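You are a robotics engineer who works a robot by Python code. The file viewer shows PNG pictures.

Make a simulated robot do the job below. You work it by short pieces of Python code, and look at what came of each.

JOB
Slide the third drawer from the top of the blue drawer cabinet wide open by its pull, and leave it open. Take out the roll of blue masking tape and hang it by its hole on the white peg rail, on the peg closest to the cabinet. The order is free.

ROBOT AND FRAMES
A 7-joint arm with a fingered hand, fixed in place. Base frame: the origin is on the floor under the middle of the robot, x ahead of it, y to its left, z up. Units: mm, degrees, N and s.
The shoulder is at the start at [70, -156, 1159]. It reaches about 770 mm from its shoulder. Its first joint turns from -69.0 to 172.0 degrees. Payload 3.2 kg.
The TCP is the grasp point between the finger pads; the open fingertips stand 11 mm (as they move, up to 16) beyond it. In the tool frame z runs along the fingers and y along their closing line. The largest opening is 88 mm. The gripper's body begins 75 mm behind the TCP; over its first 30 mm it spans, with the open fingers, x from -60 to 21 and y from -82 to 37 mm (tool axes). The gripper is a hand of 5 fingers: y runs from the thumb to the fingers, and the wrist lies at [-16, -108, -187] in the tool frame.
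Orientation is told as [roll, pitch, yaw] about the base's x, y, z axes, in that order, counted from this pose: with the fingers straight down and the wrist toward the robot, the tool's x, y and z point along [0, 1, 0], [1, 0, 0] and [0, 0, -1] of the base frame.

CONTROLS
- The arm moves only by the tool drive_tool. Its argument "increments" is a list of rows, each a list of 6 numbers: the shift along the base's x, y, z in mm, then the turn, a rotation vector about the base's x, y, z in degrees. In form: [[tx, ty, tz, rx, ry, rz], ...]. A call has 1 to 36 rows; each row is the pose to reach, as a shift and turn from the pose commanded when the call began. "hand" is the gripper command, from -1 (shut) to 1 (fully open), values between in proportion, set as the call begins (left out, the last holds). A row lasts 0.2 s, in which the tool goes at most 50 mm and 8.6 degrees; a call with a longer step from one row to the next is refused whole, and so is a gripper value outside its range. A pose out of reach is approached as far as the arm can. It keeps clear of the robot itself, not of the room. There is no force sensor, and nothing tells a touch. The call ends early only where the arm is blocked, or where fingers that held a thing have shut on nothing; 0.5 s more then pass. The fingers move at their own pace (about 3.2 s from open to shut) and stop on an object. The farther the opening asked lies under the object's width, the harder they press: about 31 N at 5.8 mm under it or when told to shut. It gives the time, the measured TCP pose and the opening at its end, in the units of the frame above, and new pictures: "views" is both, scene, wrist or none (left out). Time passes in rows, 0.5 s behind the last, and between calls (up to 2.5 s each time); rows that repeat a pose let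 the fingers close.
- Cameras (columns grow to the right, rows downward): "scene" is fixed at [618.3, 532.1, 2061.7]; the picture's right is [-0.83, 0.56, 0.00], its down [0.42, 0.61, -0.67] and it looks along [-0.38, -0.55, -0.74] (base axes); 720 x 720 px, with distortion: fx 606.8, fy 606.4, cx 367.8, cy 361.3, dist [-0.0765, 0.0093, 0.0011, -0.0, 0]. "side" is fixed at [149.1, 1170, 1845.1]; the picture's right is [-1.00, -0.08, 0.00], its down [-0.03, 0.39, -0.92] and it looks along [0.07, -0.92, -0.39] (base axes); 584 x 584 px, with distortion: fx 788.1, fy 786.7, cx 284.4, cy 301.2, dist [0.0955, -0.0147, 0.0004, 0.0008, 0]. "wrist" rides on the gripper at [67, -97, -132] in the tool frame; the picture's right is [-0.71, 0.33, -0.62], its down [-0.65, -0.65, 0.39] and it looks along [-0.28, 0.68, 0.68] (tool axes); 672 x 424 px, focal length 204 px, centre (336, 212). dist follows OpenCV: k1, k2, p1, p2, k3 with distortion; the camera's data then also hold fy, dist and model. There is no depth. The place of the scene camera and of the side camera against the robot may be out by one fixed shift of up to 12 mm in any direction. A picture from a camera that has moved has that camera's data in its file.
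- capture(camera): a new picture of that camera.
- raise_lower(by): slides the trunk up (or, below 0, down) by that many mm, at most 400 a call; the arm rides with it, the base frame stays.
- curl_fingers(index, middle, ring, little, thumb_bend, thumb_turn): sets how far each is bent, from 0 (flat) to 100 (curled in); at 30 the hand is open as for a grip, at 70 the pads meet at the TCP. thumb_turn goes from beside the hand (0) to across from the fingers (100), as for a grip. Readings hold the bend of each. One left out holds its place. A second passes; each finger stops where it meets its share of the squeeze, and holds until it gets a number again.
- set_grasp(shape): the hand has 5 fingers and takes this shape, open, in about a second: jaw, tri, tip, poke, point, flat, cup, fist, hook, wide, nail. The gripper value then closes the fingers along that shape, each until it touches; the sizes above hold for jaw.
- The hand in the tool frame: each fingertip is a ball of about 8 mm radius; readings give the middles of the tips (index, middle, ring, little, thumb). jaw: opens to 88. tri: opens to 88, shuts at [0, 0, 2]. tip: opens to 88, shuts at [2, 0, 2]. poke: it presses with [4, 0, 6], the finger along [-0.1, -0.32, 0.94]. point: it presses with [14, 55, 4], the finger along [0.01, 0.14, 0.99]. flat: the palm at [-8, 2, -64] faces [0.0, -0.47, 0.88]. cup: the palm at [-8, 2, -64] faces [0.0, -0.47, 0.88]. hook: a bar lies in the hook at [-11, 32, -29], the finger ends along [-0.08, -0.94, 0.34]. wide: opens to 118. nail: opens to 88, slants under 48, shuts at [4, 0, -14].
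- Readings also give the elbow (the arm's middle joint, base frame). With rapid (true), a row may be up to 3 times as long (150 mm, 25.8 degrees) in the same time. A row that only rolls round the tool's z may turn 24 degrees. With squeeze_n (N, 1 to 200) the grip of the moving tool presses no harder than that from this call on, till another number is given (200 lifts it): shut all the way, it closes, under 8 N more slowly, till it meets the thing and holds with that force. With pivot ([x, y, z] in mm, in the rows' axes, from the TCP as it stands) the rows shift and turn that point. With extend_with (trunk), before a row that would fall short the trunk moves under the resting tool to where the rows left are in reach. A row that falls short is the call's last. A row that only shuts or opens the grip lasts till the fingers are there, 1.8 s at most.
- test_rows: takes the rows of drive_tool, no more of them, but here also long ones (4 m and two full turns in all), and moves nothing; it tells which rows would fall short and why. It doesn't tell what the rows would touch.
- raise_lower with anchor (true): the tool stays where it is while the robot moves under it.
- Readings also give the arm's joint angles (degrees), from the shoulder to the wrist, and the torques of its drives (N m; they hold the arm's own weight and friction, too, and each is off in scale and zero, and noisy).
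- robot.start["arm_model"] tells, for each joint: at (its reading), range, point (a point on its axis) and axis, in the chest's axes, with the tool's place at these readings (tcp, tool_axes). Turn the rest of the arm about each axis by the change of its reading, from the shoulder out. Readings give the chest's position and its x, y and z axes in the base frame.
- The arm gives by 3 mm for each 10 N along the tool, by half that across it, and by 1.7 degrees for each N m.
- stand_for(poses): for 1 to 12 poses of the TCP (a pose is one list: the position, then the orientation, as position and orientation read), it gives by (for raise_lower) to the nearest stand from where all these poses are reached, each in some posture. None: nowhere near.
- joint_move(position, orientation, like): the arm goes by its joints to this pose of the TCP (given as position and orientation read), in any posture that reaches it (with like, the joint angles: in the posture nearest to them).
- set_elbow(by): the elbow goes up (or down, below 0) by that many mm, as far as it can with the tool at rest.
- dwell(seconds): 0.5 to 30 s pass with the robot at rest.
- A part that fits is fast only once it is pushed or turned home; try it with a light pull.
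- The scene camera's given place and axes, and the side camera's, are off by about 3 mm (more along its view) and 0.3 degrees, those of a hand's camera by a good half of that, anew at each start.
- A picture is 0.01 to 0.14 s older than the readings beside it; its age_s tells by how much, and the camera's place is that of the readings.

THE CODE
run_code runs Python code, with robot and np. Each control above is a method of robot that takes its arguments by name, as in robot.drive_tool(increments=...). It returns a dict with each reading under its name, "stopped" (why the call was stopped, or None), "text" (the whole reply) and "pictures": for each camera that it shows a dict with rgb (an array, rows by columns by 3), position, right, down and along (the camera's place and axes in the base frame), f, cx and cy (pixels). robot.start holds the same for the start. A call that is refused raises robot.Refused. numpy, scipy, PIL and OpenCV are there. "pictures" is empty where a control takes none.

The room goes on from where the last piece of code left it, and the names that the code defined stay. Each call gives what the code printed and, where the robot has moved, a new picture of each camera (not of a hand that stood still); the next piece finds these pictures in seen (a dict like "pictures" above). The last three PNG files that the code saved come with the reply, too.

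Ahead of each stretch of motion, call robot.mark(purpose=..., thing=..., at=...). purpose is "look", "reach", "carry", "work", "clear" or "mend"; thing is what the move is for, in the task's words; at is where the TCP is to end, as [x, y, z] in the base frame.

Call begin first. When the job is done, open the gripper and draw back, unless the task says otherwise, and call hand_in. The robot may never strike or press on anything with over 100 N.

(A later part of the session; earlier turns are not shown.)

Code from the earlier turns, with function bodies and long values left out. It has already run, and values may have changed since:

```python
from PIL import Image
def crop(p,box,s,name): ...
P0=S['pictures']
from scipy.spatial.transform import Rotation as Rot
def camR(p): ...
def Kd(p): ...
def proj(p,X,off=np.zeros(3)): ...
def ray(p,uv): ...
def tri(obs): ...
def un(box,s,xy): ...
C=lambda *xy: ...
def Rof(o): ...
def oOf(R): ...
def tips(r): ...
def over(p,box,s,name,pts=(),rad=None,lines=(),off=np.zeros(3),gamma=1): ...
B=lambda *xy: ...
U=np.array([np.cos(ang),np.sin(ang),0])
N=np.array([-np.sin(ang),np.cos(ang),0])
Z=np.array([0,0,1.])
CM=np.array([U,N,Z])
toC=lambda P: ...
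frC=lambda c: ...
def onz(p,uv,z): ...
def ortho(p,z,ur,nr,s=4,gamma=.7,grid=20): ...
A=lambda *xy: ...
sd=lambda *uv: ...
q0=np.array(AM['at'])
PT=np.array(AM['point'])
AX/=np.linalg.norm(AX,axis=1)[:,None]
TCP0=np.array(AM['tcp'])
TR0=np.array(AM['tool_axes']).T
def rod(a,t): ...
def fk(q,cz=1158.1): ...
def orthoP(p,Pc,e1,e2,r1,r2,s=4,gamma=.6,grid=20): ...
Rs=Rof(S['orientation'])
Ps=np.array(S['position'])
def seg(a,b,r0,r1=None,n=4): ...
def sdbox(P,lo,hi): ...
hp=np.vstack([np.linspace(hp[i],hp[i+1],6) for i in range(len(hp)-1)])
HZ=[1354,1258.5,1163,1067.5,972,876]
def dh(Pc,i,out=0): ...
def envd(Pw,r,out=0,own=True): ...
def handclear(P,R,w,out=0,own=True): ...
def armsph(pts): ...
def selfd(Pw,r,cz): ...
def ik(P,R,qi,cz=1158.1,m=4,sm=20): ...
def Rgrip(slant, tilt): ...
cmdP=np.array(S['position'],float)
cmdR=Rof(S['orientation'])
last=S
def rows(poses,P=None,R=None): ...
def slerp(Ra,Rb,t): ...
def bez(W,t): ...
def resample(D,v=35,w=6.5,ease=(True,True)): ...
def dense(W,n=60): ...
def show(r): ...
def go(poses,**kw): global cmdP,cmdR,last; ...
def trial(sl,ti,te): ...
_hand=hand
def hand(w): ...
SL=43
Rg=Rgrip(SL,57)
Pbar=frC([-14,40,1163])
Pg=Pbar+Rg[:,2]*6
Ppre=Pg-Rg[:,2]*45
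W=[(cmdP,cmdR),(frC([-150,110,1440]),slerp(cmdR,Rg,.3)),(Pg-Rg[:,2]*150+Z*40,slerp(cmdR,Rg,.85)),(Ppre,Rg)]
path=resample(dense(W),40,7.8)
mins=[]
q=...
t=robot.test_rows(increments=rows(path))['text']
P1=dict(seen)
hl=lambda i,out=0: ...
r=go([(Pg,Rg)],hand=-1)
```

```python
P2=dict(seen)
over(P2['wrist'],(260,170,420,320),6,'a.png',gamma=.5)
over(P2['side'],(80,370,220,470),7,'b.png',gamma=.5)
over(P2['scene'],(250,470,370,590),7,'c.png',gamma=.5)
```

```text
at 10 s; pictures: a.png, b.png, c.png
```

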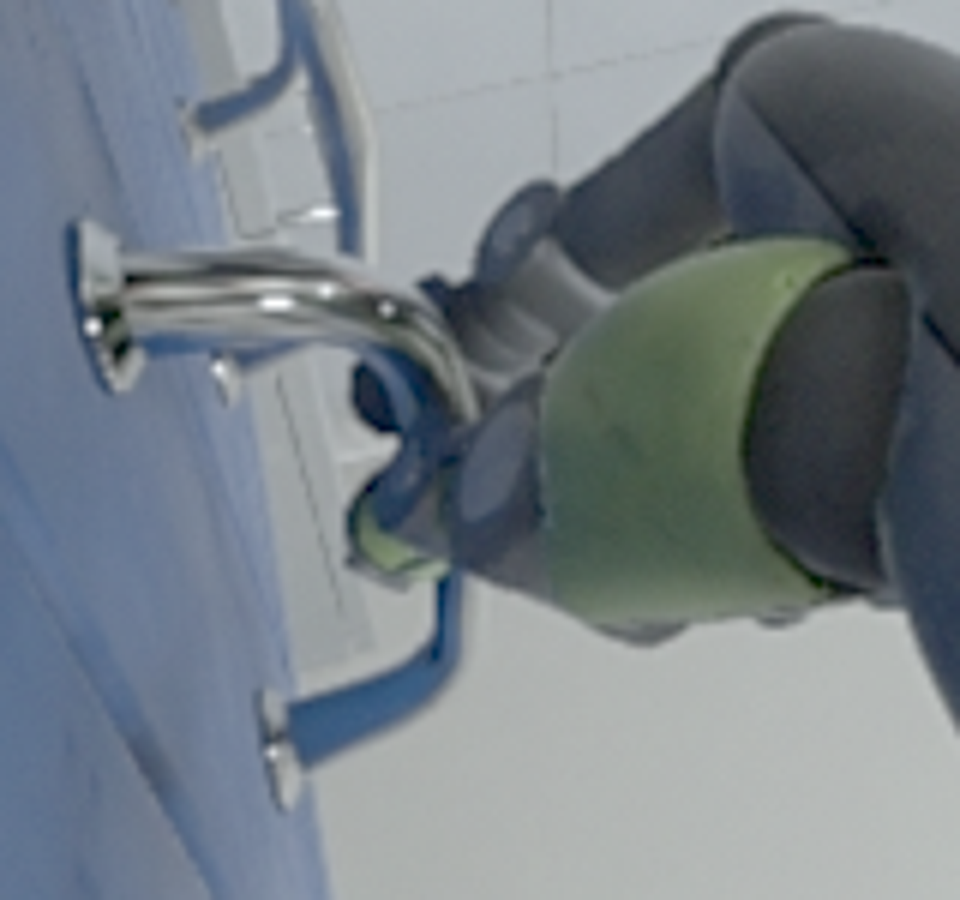

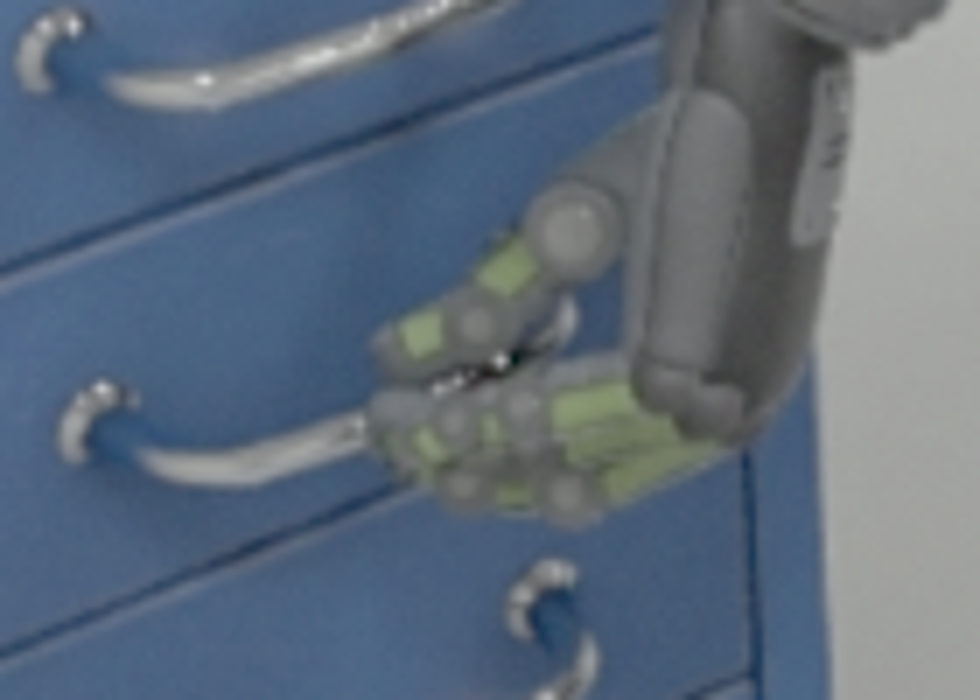

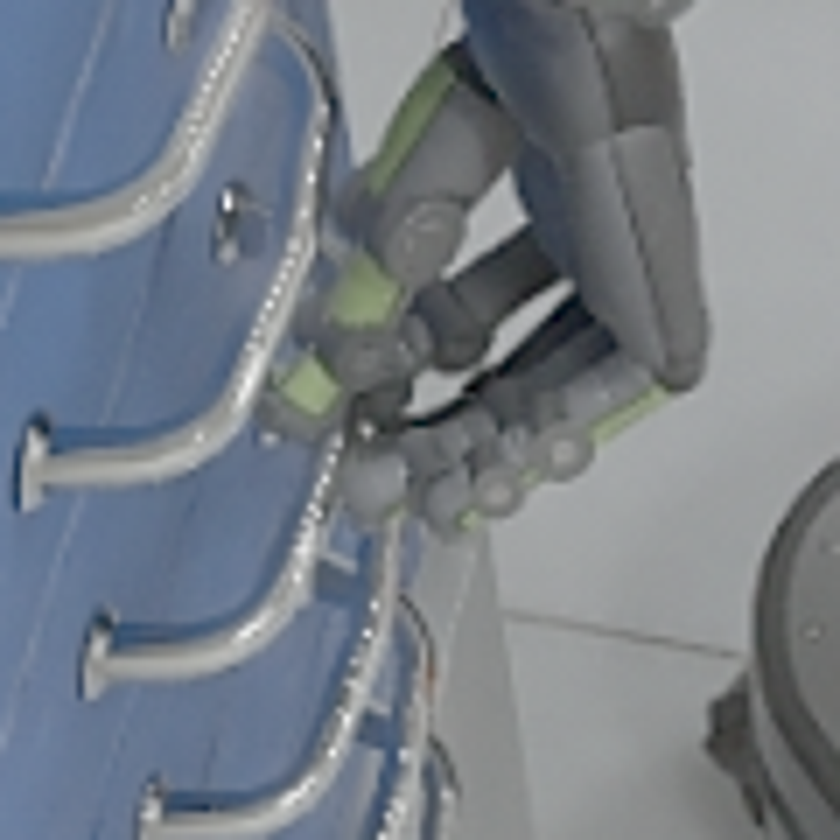

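```python
def pullpose(d):
    ti=57+(30-57)*np.clip((d-40)/240,0,1);R=Rgrip(SL,ti);return (Pbar+N*d+R[:,2]*6,R)
robot.mark(purpose='work',thing='third drawer from the top, by its pull',at=[float(v) for v in pullpose(280)[0]])
r=go([pullpose(d) for d in(2,6,12,20,29,36,40)],views='both')
over(r['pictures']['scene'],(230,450,390,610),6,'a.png',lines=[hl(2,40)],gamma=.6)
```

```text
stopped None | t 11.4 pos [436.0, 127.5, 1160.9] C [  -8.    76.5 1160.9] ori [-43.4, 57.0, 135.1] w 1.4
 err C [1.9 0.2 0.3] rot [ 0.2 -0.2  0.1]
 q [132.5, 18.2, 84.2, 104.4, -78.9, -69.2, -78.5] tau [9.24, 1.97, 5.8, -2.39, 0.19, 0.58, 0.05] chest 1158.0
 bend [70.0, 64.0, 70.0, 72.0, 70.0, 100.0] tips [[10.4, 7.9, 1.2], [-8.3, 12.6, 4.1], [-27.4, 5.3, 0.8], [-43.9, 5.0, -11.2], [0.0, -8.4, 3.1]]
at 11 s; pictures: scene, wrist, side, a.png
```

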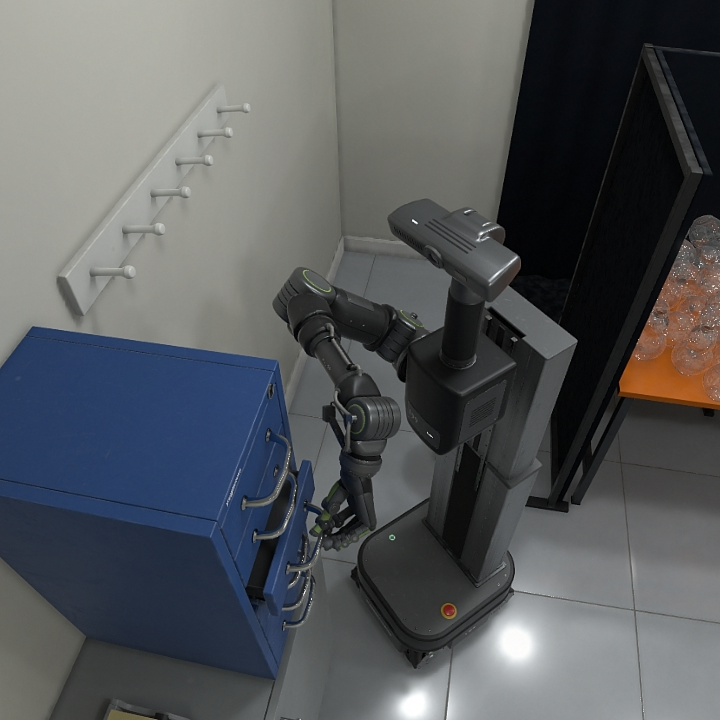

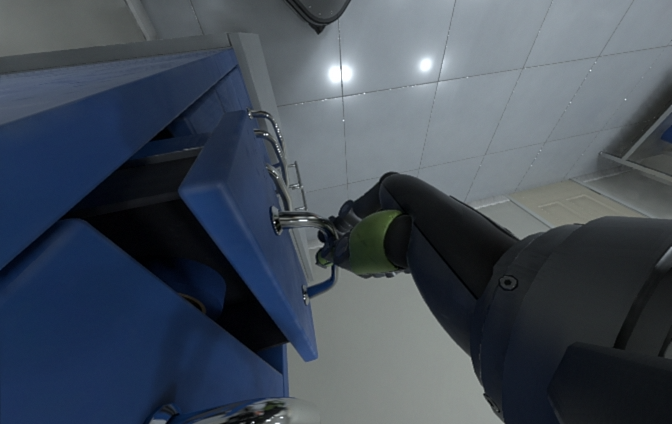

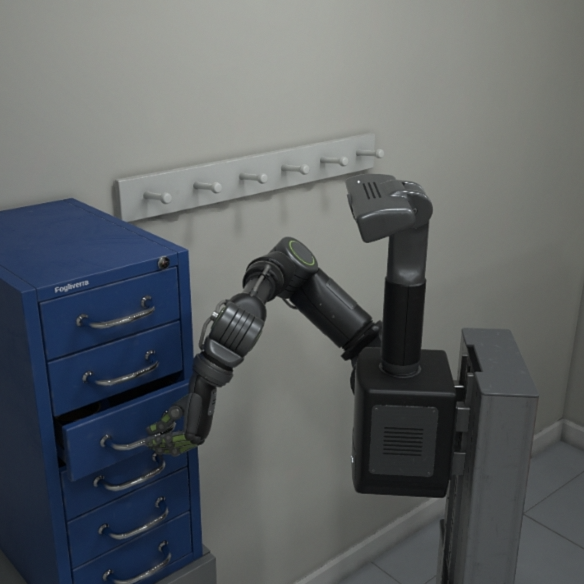

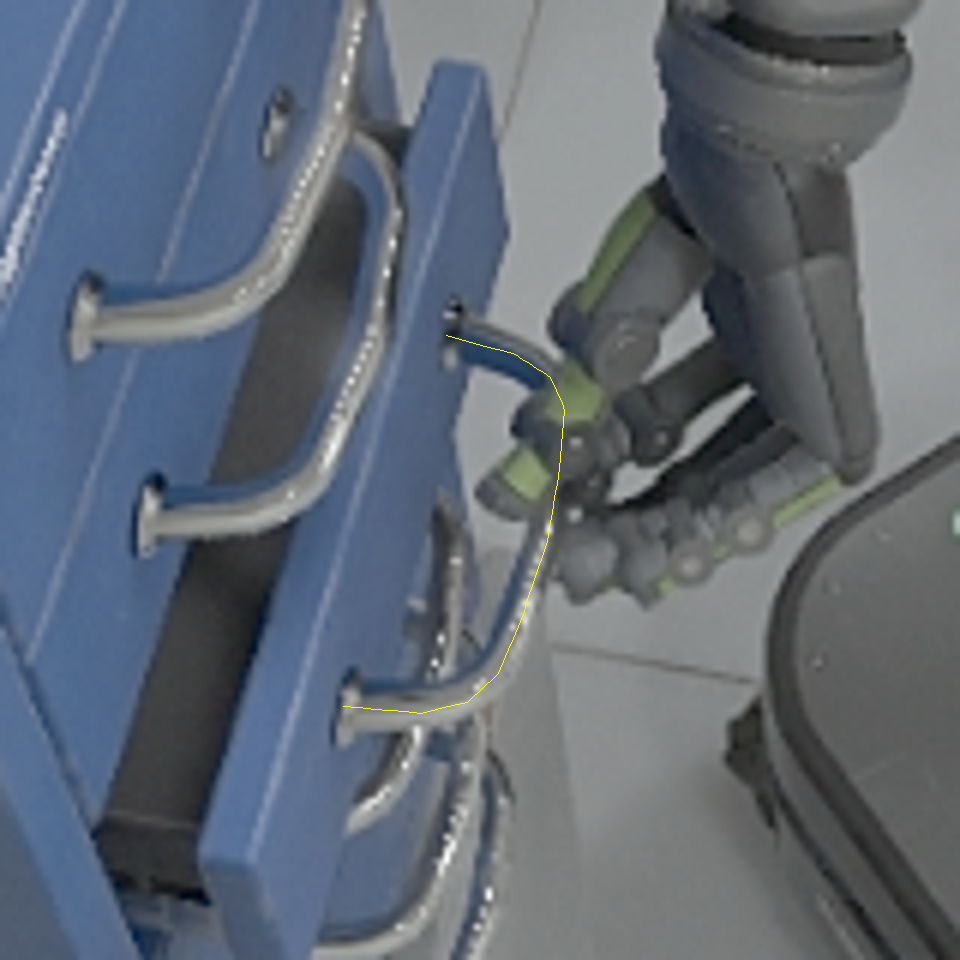

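```python
path=resample([pullpose(d) for d in np.linspace(40,220,30)],20,5)
t=robot.test_rows(increments=rows(path+[pullpose(d) for d in(250,280,300,320)]))['text'];print(len(path),t[:250])
r=go(path)
```

```text
11 every row is in reach
fingertips at the last pose, as now bent (base frame): [[228.0, 323.0, 1148.0], [232.0, 341.0, 1154.0], [240.0, 350.0, 1172.0], [235.0, 360.0, 1189.0], [242.0, 321.0, 1161.0]]
stopped None | t 14.1 pos [308.1, 256.5, 1159.9] C [  -6.3  258.1 1159.9] ori [-43.1, 36.7, 135.4] w 3.9
 err C [3.6 0.8 0.4] rot [ 0.1 -0.   0.2]
 q [132.8, -0.3, 95.1, 96.9, -70.6, -63.4, -57.5] tau [5.87, 3.44, 5.27, -1.81, 0.75, 0.51, 0.26] chest 1158.3
 bend [70.0, 63.0, 70.0, 72.0, 70.0, 100.0] tips [[9.4, 7.3, 1.2], [-9.2, 14.2, 4.4], [-27.4, 5.3, 0.8], [-44.0, 4.4, -13.1], [0.4, -6.4, 2.5]]
at 14 s; pictures: scene, wrist, side
```

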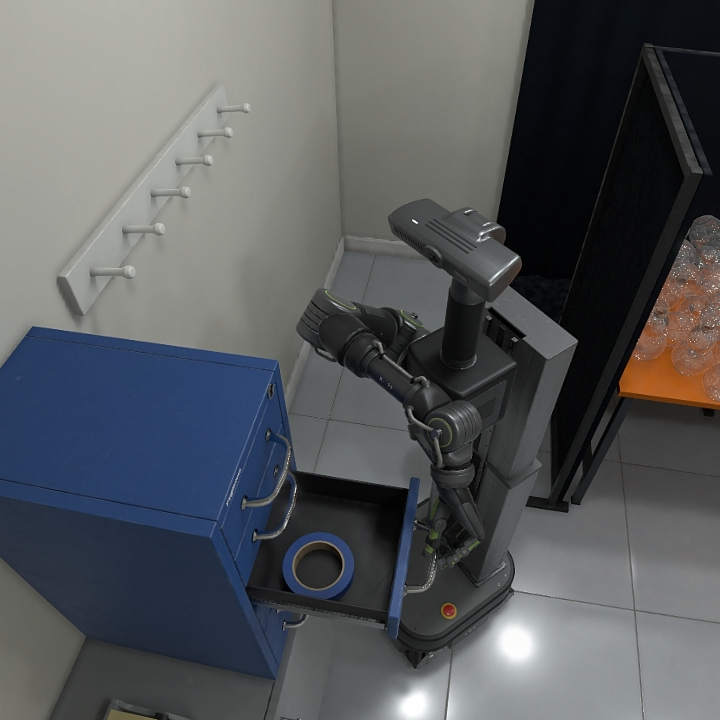

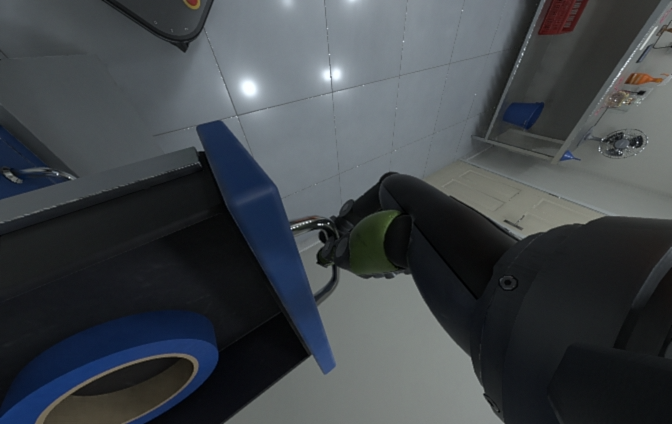

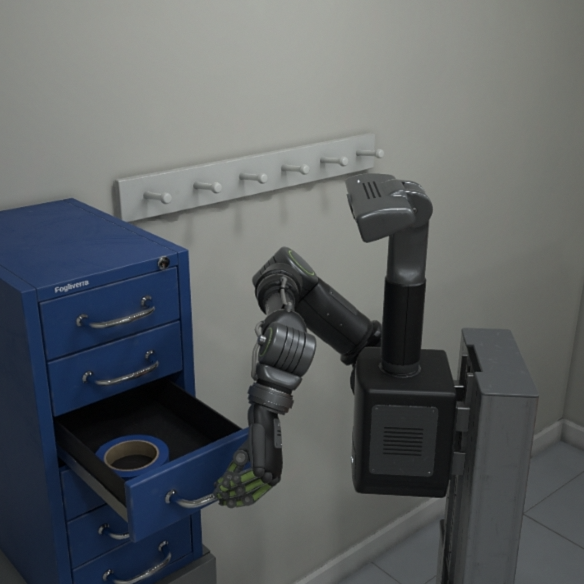

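```python
P3=dict(seen)
over(P3['scene'],(230,450,490,660),4.5,'a.png',lines=[hl(2,220)],gamma=.5)
over(P3['side'],(40,360,290,560),4.5,'b.png',lines=[hl(2,220)],gamma=.45)
over(P3['wrist'],(0,100,420,424),2.8,'c.png',lines=[hl(2,220)],gamma=.5)
```

```text
at 14 s; pictures: a.png, b.png, c.png
```

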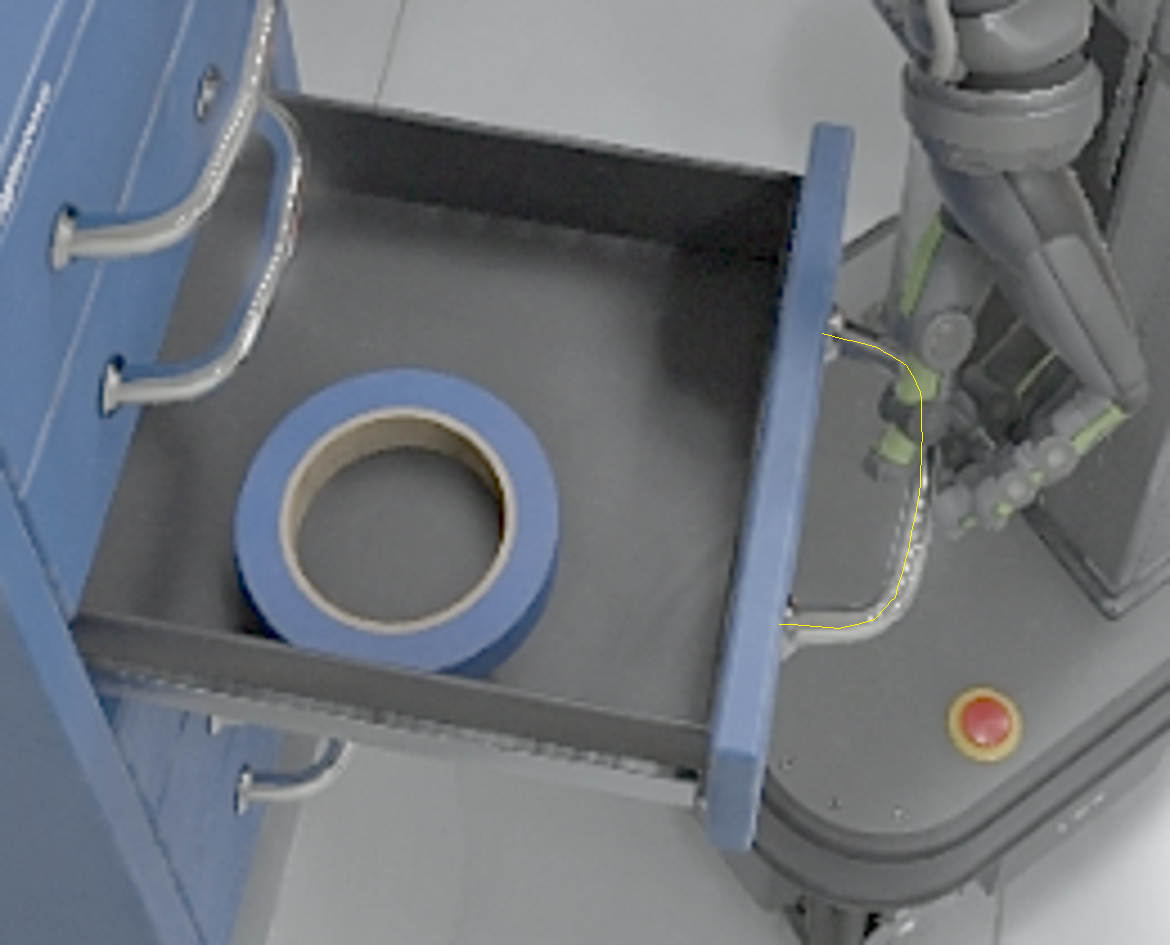

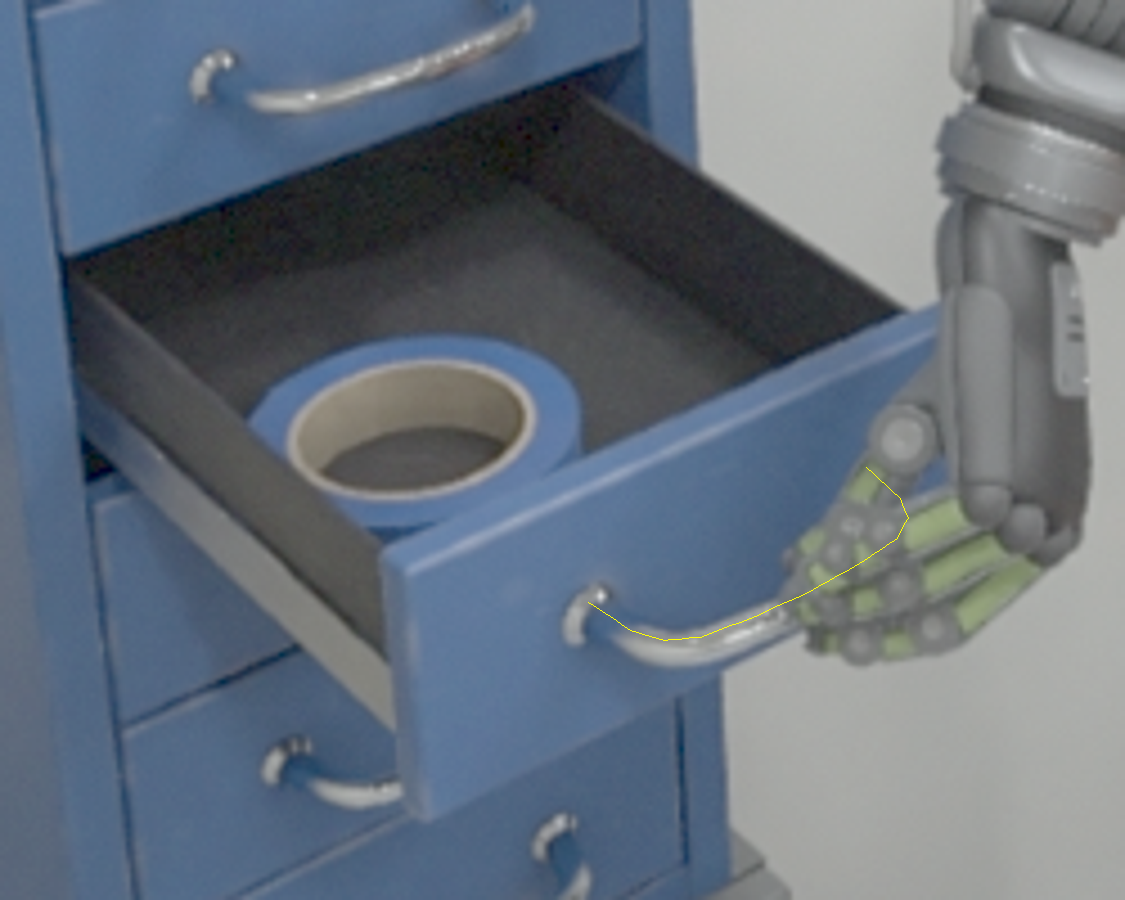

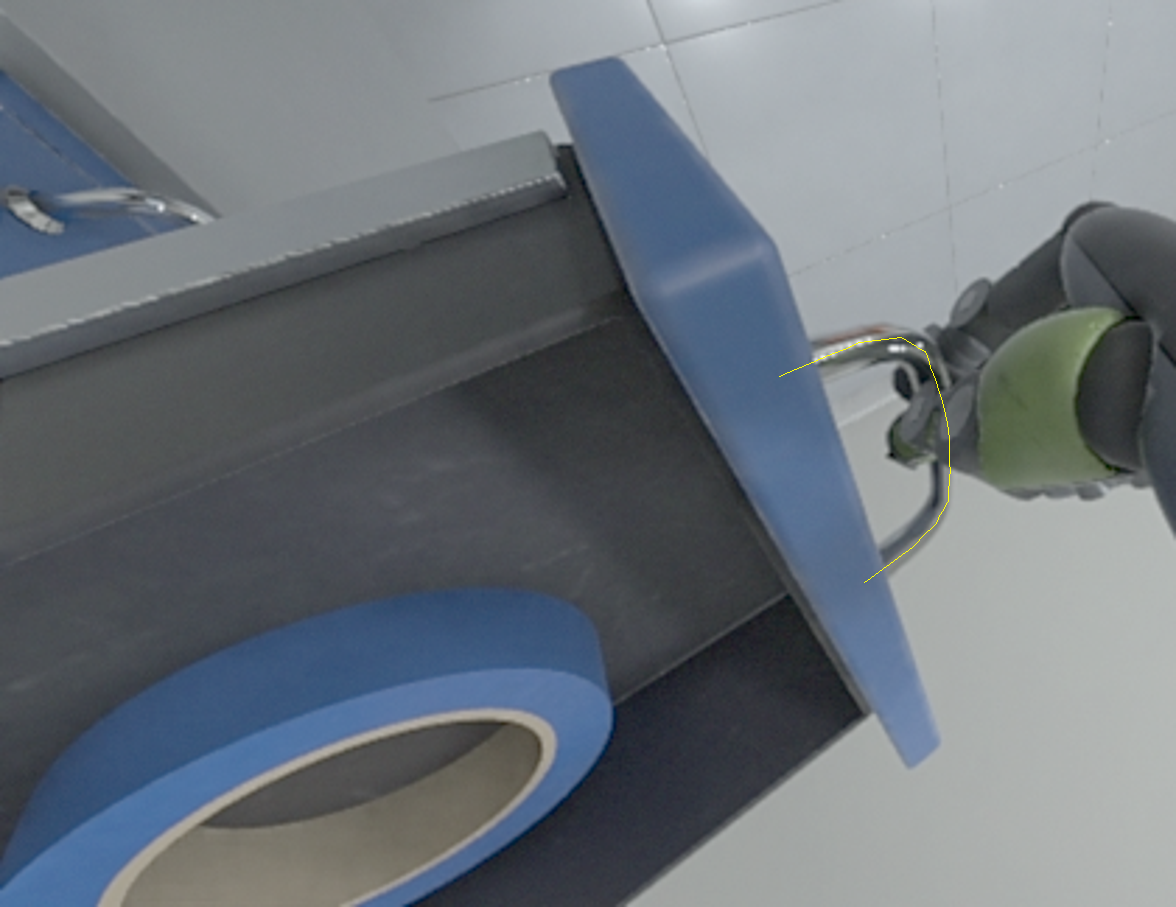

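```python
def avg(cam,n=6):
    ps=[robot.capture(camera=cam)['pictures'][cam] for _ in range(n)]
    p=dict(ps[0]);p['f32']=np.mean([q['rgb'].astype(float) for q in ps],0);p['rgb']=p['f32'].round().astype(np.uint8);return p
pa=avg('side',4)
a=np.clip(pa['f32'][360:480,45:255]*5,0,255).astype(np.uint8);Image.fromarray(a).resize((1260,720),Image.BICUBIC).save('a.png')
A=lambda *xy:(P3['scene'],un((230,450),4.5,xy));B=lambda *xy:(P3['side'],un((40,360),4.5,xy));C=lambda *xy:(P3['wrist'],un((0,100),2.8,xy))
for k,o in {'frontTLout':[A(755,756),B(405,572),C(912,767)],'wallR_top_front':[A(802,178),C(630,315)],'wallL_top_front':[A(708,727),C(866,712)]}.items():
    x,e=tri(o);print(k,toC(x),np.array(e).ravel())
for z in(1120,1125,1130):print(toC(onz(*B(515,180),z)),toC(onz(*A(778,260),z)),toC(onz(*C(787,594),z)))
```

```text
frontTLout [ 113.5  213.5 1201.9] [-4.1 -0.4 -0.6 -1.7  5.  -6.8]
wallR_top_front [ -99.4  203.8 1189. ] [-0.5 -0.1  2.3 -0.9]
wallL_top_front [ 100.2  201.8 1183.2] [-0.7 -0.1  0.9 -0.7]
[-103.4  -80.  1120. ] [-102.5  198.4 1120. ] [ 110.9  192.1 1120. ]
[ -99.1  -72.5 1125. ] [ -99.8  198.6 1125. ] [ 101.7  192.7 1125. ]
[ -94.7  -64.9 1130. ] [ -97.1  198.7 1130. ] [  92.5  193.3 1130. ]
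at 14 s; pictures: a.png
```

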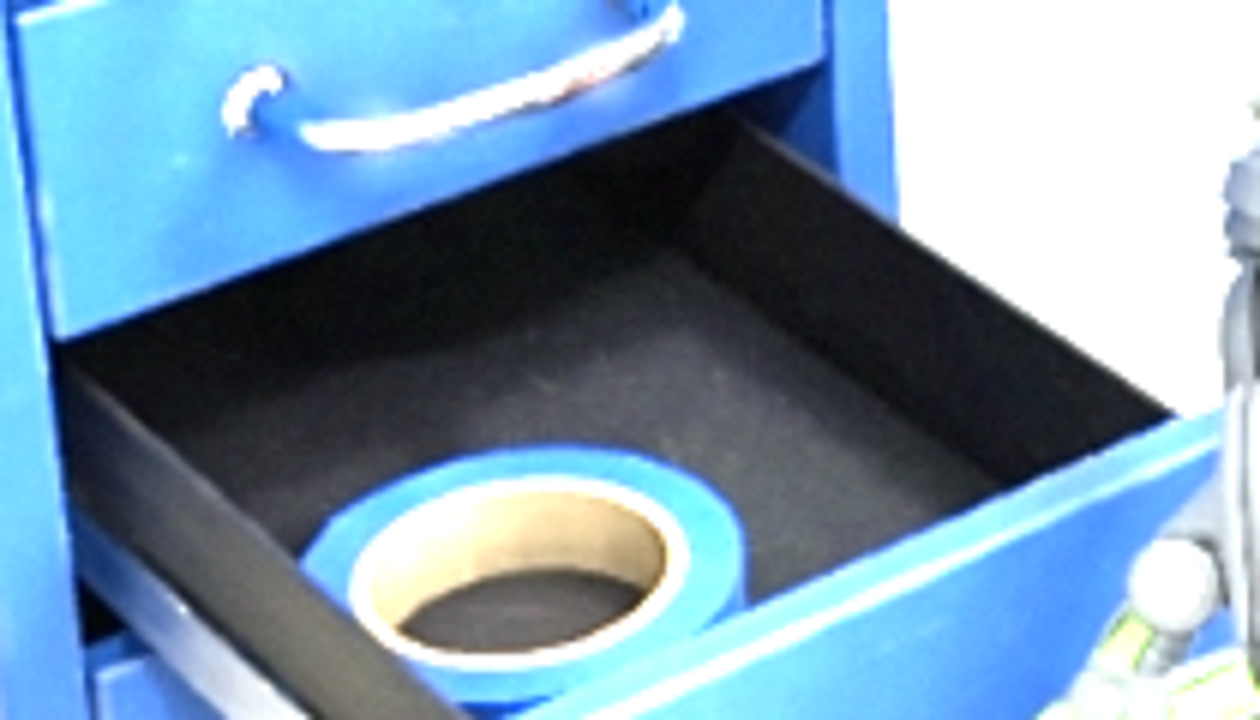

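```python
def camerr(p=None):
    p=robot.capture(camera='wrist')['pictures']['wrist'] if p is None else p
    return CM@(p['position']-(cmdP+cmdR@np.array([67,-97,-132.])))
print('cam err',camerr(P3['wrist']))
d=220
for d2 in(245,263,279,294,308,320):
    n=int(np.ceil((d2-d)/8))
    r=go([pullpose(x) for x in np.linspace(d,d2,n+1)[1:]],views='wrist');d=d2
    e=CM@(np.array(r['position'])-cmdP);ce=camerr(r['pictures']['wrist']);print(d,'cam err',ce)
    if r['stopped'] or e[1]<-1.2 or r['fingertips'][4][1]<-9.5: break
```

```text
cam err [ 4.  -0.6  0.8]
stopped None | t 15.4 pos [290.8, 274.9, 1158.5] C [  -5.3  283.4 1158.5] ori [-42.9, 34.2, 135.6] w 3.9
 err C [ 4.6  0.8 -0.9] rot [-0.2 -0.1  0.2]
 q [133.5, -3.2, 96.0, 95.5, -69.7, -61.7, -54.7] tau [6.0, 4.19, 5.49, -1.92, 0.74, 0.29, 0.32] chest 1159.3
 bend [70.0, 63.0, 70.0, 72.0, 70.0, 100.0] tips [[8.1, 7.3, 1.0], [-7.9, 14.3, 4.7], [-27.4, 5.3, 0.8], [-44.1, 5.0, -11.6], [-0.6, -6.0, 2.3]]
245 cam err [ 4.  -0.2 -0.3]
stopped None | t 16.5 pos [277.1, 286.8, 1158.8] C [  -6.5  301.5 1158.8] ori [-42.8, 32.0, 135.7] w 3.4
 err C [ 3.4  0.8 -0.5] rot [-0.2  0.1  0.3]
 q [133.8, -5.1, 96.6, 94.3, -69.1, -60.3, -53.0] tau [5.89, 3.98, 5.58, -2.75, 0.54, 0.4, 0.19] chest 1159.3
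 bend [70.0, 63.0, 70.0, 72.0, 70.0, 100.0] tips [[8.1, 7.3, 1.0], [-5.7, 14.1, 4.2], [-27.4, 5.3, 0.8], [-43.8, 5.2, -13.0], [-0.3, -6.5, 1.7]]
263 cam err [ 3.3  0.8 -0.2]
stopped None | t 17.3 pos [265.1, 299.0, 1157.3] C [  -6.3  318.6 1157.3] ori [-42.7, 30.4, 135.9] w 4.9
 err C [ 3.6  1.8 -1.9] rot [-0.4 -0.   0.4]
 q [134.4, -7.0, 97.3, 93.3, -68.7, -59.2, -51.3] tau [6.06, 4.85, 6.24, -2.97, 0.62, 0.31, 0.37] chest 1158.4
 bend [71.0, 65.0, 70.0, 72.0, 70.0, 100.0] tips [[8.1, 7.3, 1.0], [-15.9, 13.2, 3.1], [-27.4, 5.3, 0.8], [-42.9, 3.6, -13.0], [1.0, -7.0, 2.1]]
279 cam err [ 5.4 -0.3  0.4]
stopped None | t 18.1 pos [255.0, 309.1, 1157.9] C [  -6.2  332.9 1157.9] ori [-42.6, 30.4, 135.9] w 4.5
 err C [ 3.7  1.1 -1.3] rot [-0.5 -0.   0.4]
 q [134.5, -9.7, 98.3, 91.4, -69.5, -60.0, -49.9] tau [5.83, 4.95, 6.68, -2.52, 0.48, 0.57, 0.32] chest 1158.8
 bend [71.0, 64.0, 70.0, 72.0, 70.0, 100.0] tips [[8.1, 7.3, 1.0], [-10.9, 13.7, 4.1], [-27.4, 5.3, 0.8], [-42.6, 3.7, -12.7], [1.0, -7.0, 2.1]]
294 cam err [ 4.2 -0.8  0.6]
stopped None | t 18.9 pos [245.6, 318.2, 1156.9] C [  -6.4  346.  1156.9] ori [-42.6, 30.4, 135.9] w 4.5
 err C [ 3.5  0.2 -2.3] rot [-0.5 -0.   0.4]
 q [135.7, -12.5, 98.8, 89.1, -69.2, -60.1, -49.2] tau [6.11, 5.41, 6.29, -3.03, 0.4, 0.91, 0.27] chest 1158.8
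 bend [71.0, 64.0, 70.0, 72.0, 70.0, 100.0] tips [[8.1, 7.3, 1.0], [-10.9, 13.7, 4.1], [-27.4, 5.3, 0.8], [-42.7, 4.8, -12.6], [0.5, -6.3, 2.3]]
308 cam err [4.3 0.1 0.1]
stopped None | t 20.1 pos [242.3, 322.5, 1158.1] C [  -5.6  351.3 1158.1] ori [-42.6, 30.5, 135.5] w 2.4
 err C [ 4.3 -6.5 -1.1] rot [-0.6 -0.1 -0. ]
 q [141.9, -13.6, 96.0, 87.4, -62.6, -56.5, -50.6] tau [5.89, 4.25, 9.19, -3.01, 1.19, 2.56, 0.29] chest 1158.5
 bend [71.0, 65.0, 70.0, 72.0, 70.0, 100.0] tips [[8.7, 7.2, -0.4], [-9.5, 13.8, 3.0], [-27.4, 5.3, 0.8], [-43.3, 5.6, -13.5], [0.6, -7.3, 1.7]]
320 cam err [ 4.7 -5.8  1. ]
at 20 s; pictures: scene, wrist, side
```

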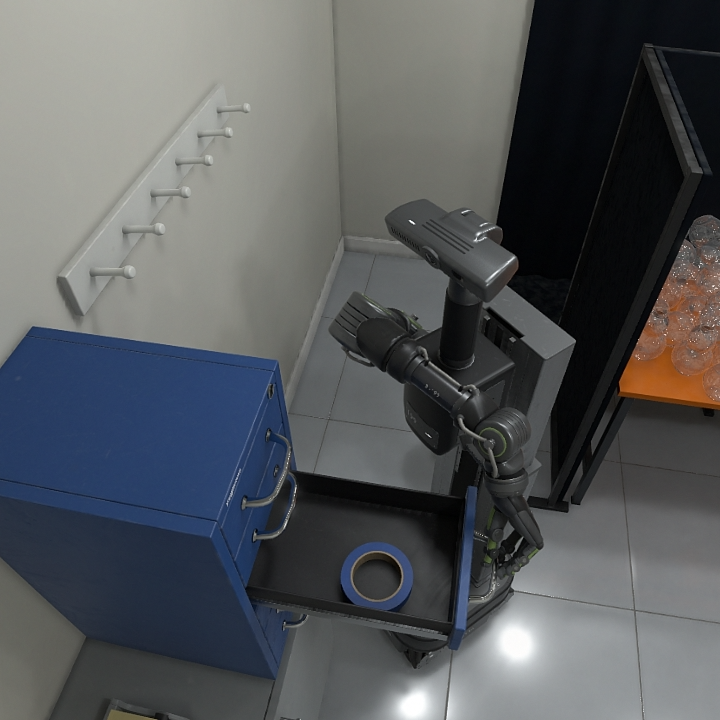

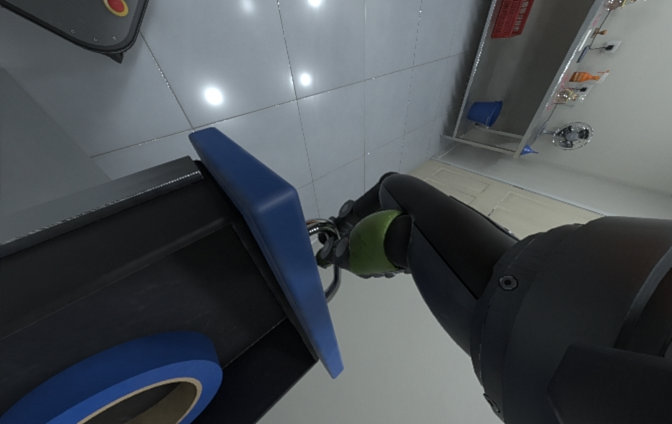

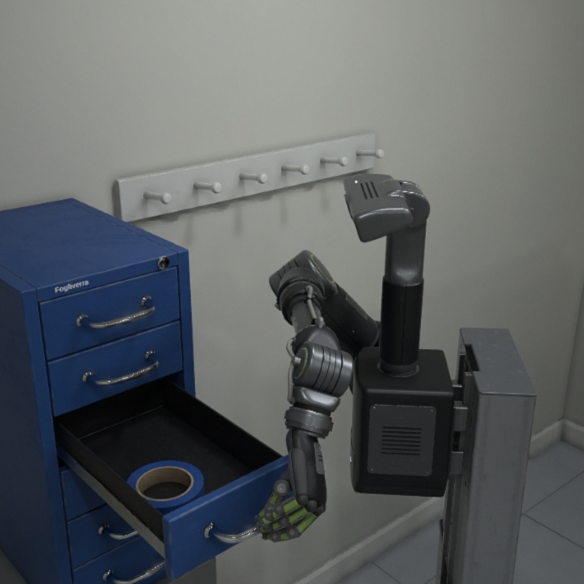

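```python
P4={c:avg(c,4) for c in('scene','side','wrist')}
print(last['chest position'],last['chest axes'])
from scipy.ndimage import map_coordinates
def samp(p,Pw):
    uv=proj(p,Pw);a=p.get('f32',p['rgb'].astype(float))
    return np.stack([map_coordinates(a[...,k],[uv[:,1],uv[:,0]],order=1,mode='nearest') for k in range(3)],1)
x,e=tri([(P4['scene'],(376.5,576.5)),(P4['side'],(164.5,483.5))]);print(toC(x),e)
zt=toC(x)[2]
Image.fromarray(np.hstack([ortho(P4[c],zt,(-50,110),(110,270),3,gamma=.6,grid=20) for c in('scene','side','wrist')])).save('a.png')
over(P4['scene'],(230,450,560,670),3.8,'b.png',lines=[hl(2,312)],gamma=.5)
over(P4['side'],(40,370,340,584),4,'c.png',lines=[hl(2,312)],gamma=.45)
```

```text
[5.5, -2.2, 1158.5] [[1.0, -0.0006, -0.0035], [0.0006, 1.0, 0.0018], [0.0035, -0.0018, 1.0]]
[  38.   177.1 1147.9] [array([-0. ,  0.1]), array([ 0., -0.])]
at 20 s; pictures: a.png, b.png, c.png
```

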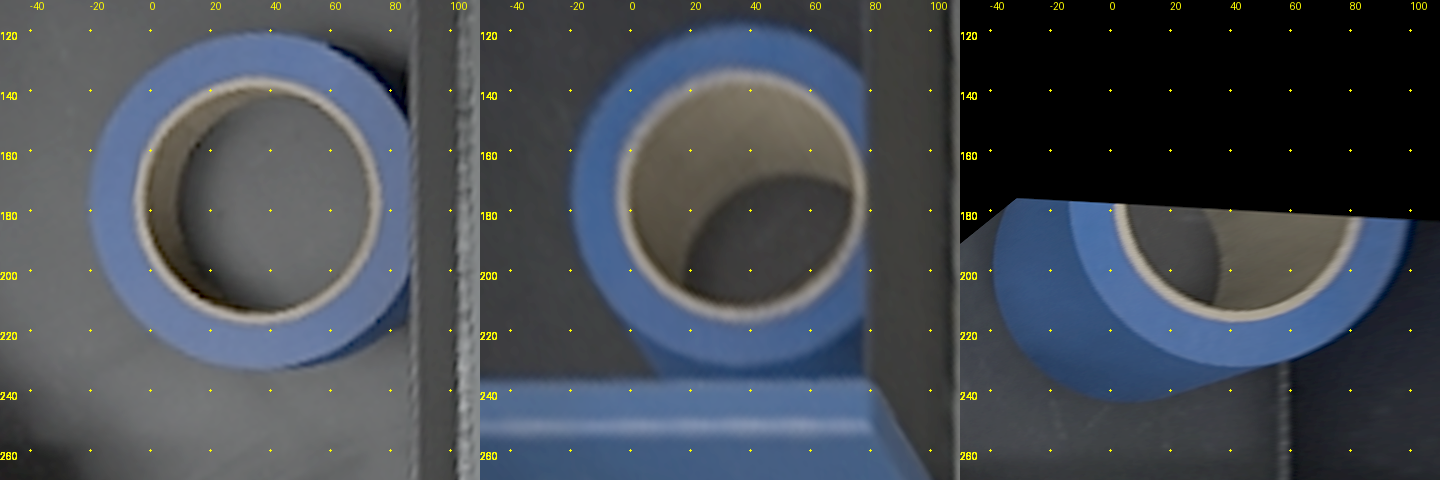

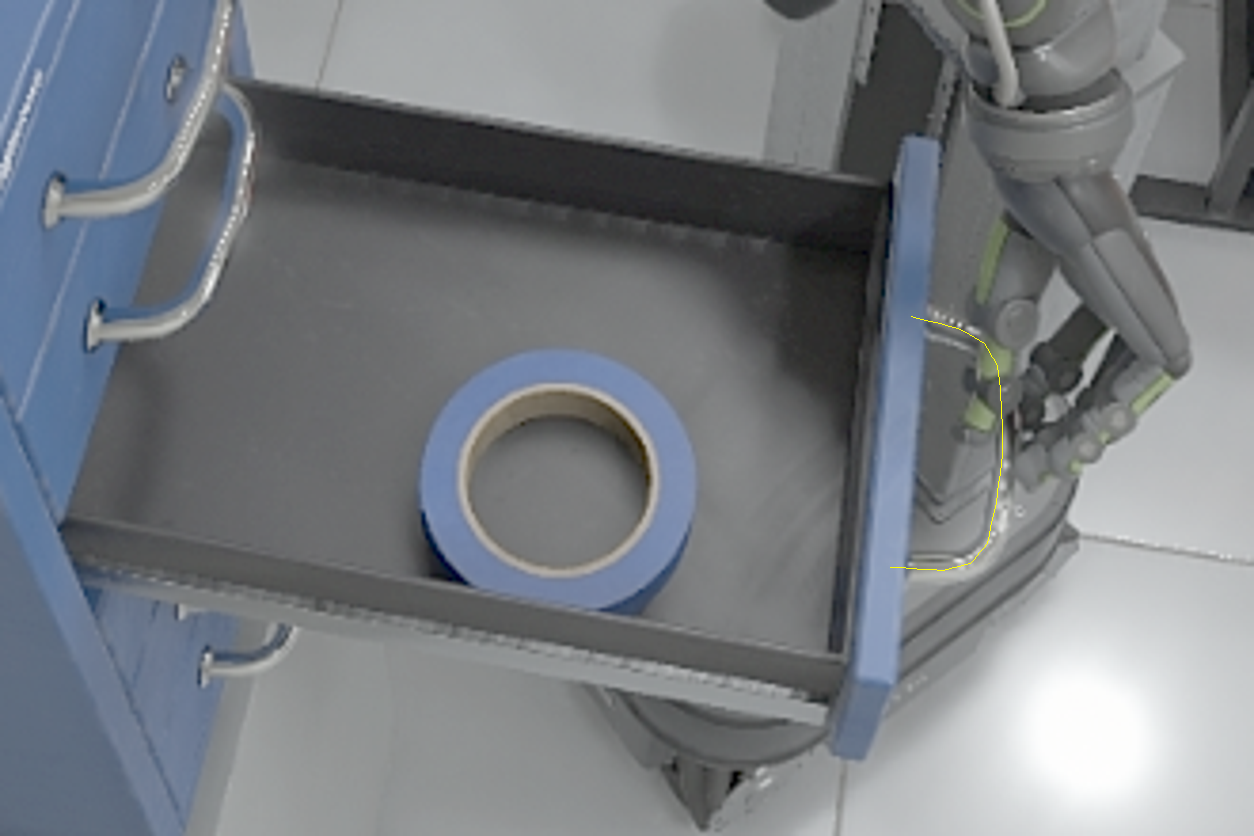

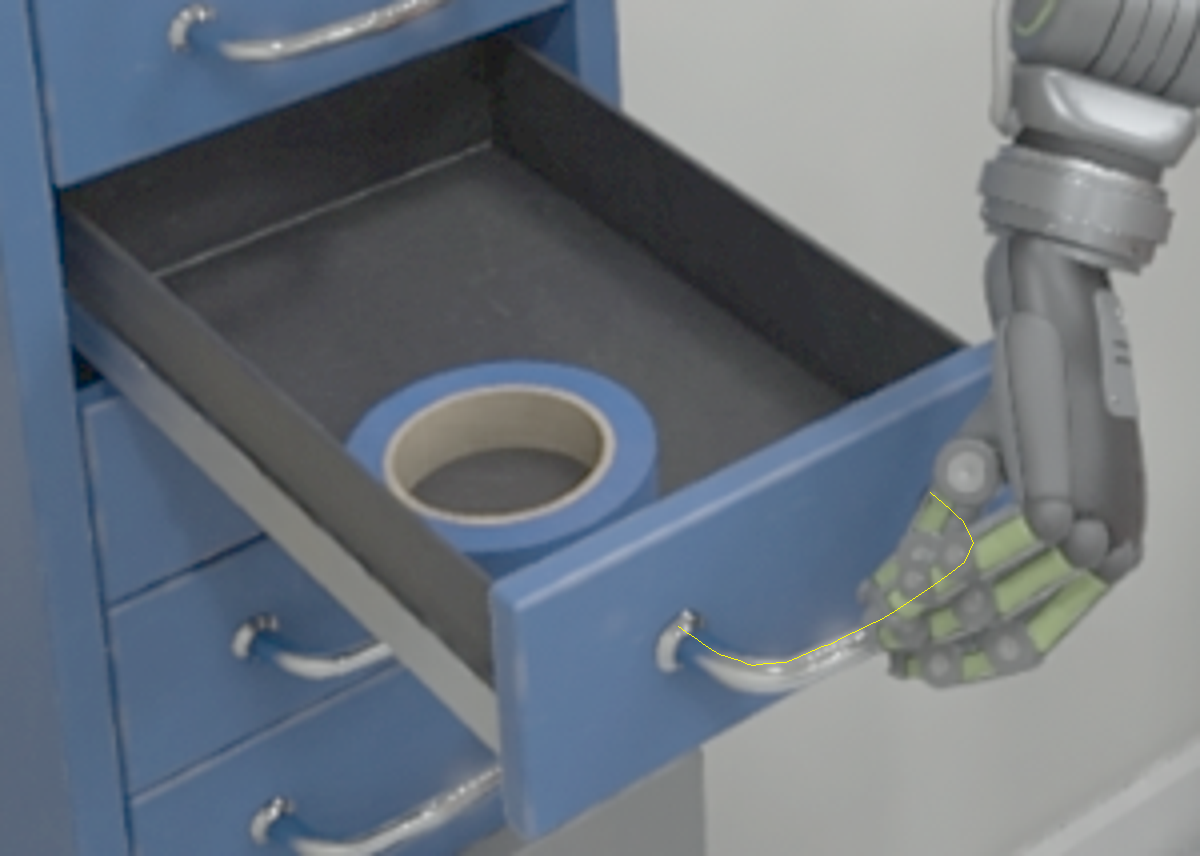

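```python
A=lambda *xy:(P0['scene'],un((40,70),4.5,xy));B=lambda *xy:(P1['side'],un((105,160),8,xy))
pegT,e=tri([A(411,910),B(497,305)]);print(toC(pegT),e)
pegB,e=tri([A(234,908),B(328,282)]);print(toC(pegB),e)
zs=(pegT-P1['side']['position'])@P1['side']['along'];print('knob dia',92/8*zs/788,'shaft',60/8*zs/788)
tapeC=frC([37.5,176,1137])
def fkv(Q,cz=1158.3):
    n=len(Q);R=np.tile(np.eye(3),(n,1,1));t=np.tile([1.2,0,cz],(n,1));pts=[]
    for i in range(7):
        pts.append(R@PT[i]+t)
        Ri=Rot.from_rotvec(np.radians(Q[:,i]-q0[i])[:,None]*AX[i]).as_matrix()
        t=t+np.einsum('nij,nj->ni',R,PT[i]-Ri@PT[i]);R=R@Ri
    return R@TCP0+t,R@TR0,np.stack(pts,1)
th=np.linspace(0,2*np.pi,12,endpoint=False)
tapeS=np.c_[47*np.cos(th),47+47*np.sin(th),np.full(12,2),np.full(12,15)]
HS=np.vstack([hand(18)[1][::3],hand(18)[1][-5:],tapeS])
def clear_all(Q,HS=HS):
    P,R,pts=fkv(Q);n=len(Q)
    H=P[:,None]+np.einsum('nij,kj->nki',R,HS[:,:3]);rH=np.tile(HS[:,3],(n,1))
    ts=np.linspace(0,1,5)[None,:,None]
    Aa=np.concatenate([(pts[:,2,None]*(1-ts)+pts[:,3,None]*ts)[:,2:],pts[:,4,None]*(1-ts)+pts[:,5,None]*ts],1);rA=np.full(Aa.shape[:2],42.)
    Pw=np.concatenate([H,Aa],1).reshape(-1,3);r=np.concatenate([rH,rA],1).ravel();Pc=toC(Pw)
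    cab=np.minimum(sdbox(Pc,[-138,-390,700],[138,1,1422]),sdbox(Pc,[-58,0,1250],[58,46,1362]))-r
    drw=np.minimum(sdbox(Pc,[-112,0,1116],[112,300,1188]),sdbox(Pc,[-116,294,1116],[116,314,1210]))-r
    return cab.reshape(n,-1).min(1),drw.reshape(n,-1).min(1),selfd(Pw,r,1158.3).reshape(n,-1).min(1),P,R
Rpeg=lambda roll:rod(N,np.radians(roll))@np.c_[U,Z,-N]
def Ppeg(R,n=-270,dz=0): return frC([toC(pegT)[0],n,toC(pegT)[2]-16+dz])-R@np.array([0,47,2.])
def Ptape(R): return tapeC-R@np.array([0,47,2.])
qn=np.array(last['joint angles'])
for yaw in(90,70,45,20,0):
    R=Rof([0,0,yaw]);q,e=ik(Ptape(R),R,qn);q2,e2=ik(Ptape(R)+Z*90,R,q);print(yaw,q.round(),round(e,1),q2.round(),[x.round() for x in clear_all(np.array([q,q2]))[:3]])
for roll in(-45,-25,0,25,45):
  for qi in([100,60,60,110,-60,-40,0],[40,30,0,120,0,0,0]):
    R=Rpeg(roll);q,e=ik(Ppeg(R),R,np.array(qi,float));q2,e2=ik(Ppeg(R,-350),R,q);print(roll,CM@R[:,1],q.round(),round(e,1),q2.round())
```

```text
[-294.8 -303.4 1412.6] [array([ 0.3, -0.6]), array([-0.5,  0.4])]
[-293.5 -380.4 1403. ] [array([ 0.1, -0.1]), array([-0.2,  0.1])]
knob dia 23.099600558842933 shaft 15.064956886201914
90 [123.  16.  82.  85. -44. -60. -25.] 0.0 [129.  10.  88.  69. -39. -73. -26.] [array([-40., -13.]), array([-36.,  24.]), array([95., 81.])]
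70 [138.  17.  72.  98. -45. -47.   1.] 0.0 [142.  14.  78.  83. -39. -62.  -3.] [array([14., 30.]), array([-36.,  24.]), array([92., 85.])]
45 [163.   5.  59. 104. -36. -38.  29.] 0.0 [163.   7.  64.  89. -32. -54.  23.] [array([73., 69.]), array([-36.,  24.]), array([48., 44.])]
20 [166.  -4.  65.  99. -47. -51.  66.] 0.0 [166.  -2.  69.  84. -42. -65.  56.] [array([91., 71.]), array([-36.,  24.]), array([34., 25.])]
0 [165. -15.  68.  87. -47. -66.  85.] 0.0 [165. -14.  71.  71. -45. -79.  74.] [array([107.,  73.]), array([-36.,  24.]), array([24., 24.])]
-45 [-0.7  0.   0.7] [ 164.   25.   22.  110. -141. -111.  158.] 0.0 [ 155.   26.   18.   94. -146. -100.  158.]
-45 [-0.7  0.   0.7] [ 166.  -19.   -7.  112. -110.  -82. -168.] 33.4 [ 155.  -19.  -21.   99. -111.  -69. -168.]
-25 [-0.4  0.   0.9] [ 166.   36.   20.  119. -160. -110.  138.] 7.7 [ 162.   31.   10.  105. -160.  -96.  146.]
-25 [-0.4  0.   0.9] [ 166.  -19.  -14.  122. -129.  -83. -168.] 42.0 [ 155.  -19.  -26.  108. -129.  -69. -168.]
0 [0. 0. 1.] [  76.   99.  143.  136. -160.  -70.   64.] 84.2 [  73.   92.  143.  118. -160.  -56.   56.]
0 [0. 0. 1.] [  45.  -19. -143.  131. -152.  -37.  -67.] 64.6 [  53.  -19. -143.  113. -160.  -20.  -68.]
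25 [ 0.4 -0.   0.9] [ 166.  109.   57.  136. -160.  -52.   20.] 47.1 [ 166.  103.   51.  118. -160.  -38.   21.]
25 [ 0.4 -0.   0.9] [  51.  -19. -143.  135. -160.  -56.  -82.] 29.6 [  58.  -19. -139.  119. -160.  -43.  -90.]
45 [ 0.7 -0.   0.7] [ 166.  109.   56.  135. -160.  -49.    3.] 5.4 [ 166.  103.   51.  118. -160.  -35.    4.]
45 [ 0.7 -0.   0.7] [ 53. 134. 143. 136. 160. -39.  84.] 23.7 [ 53. 112. 143. 119. 160. -33.  68.]
at 20 s; pictures: none, as the robot has not moved
```

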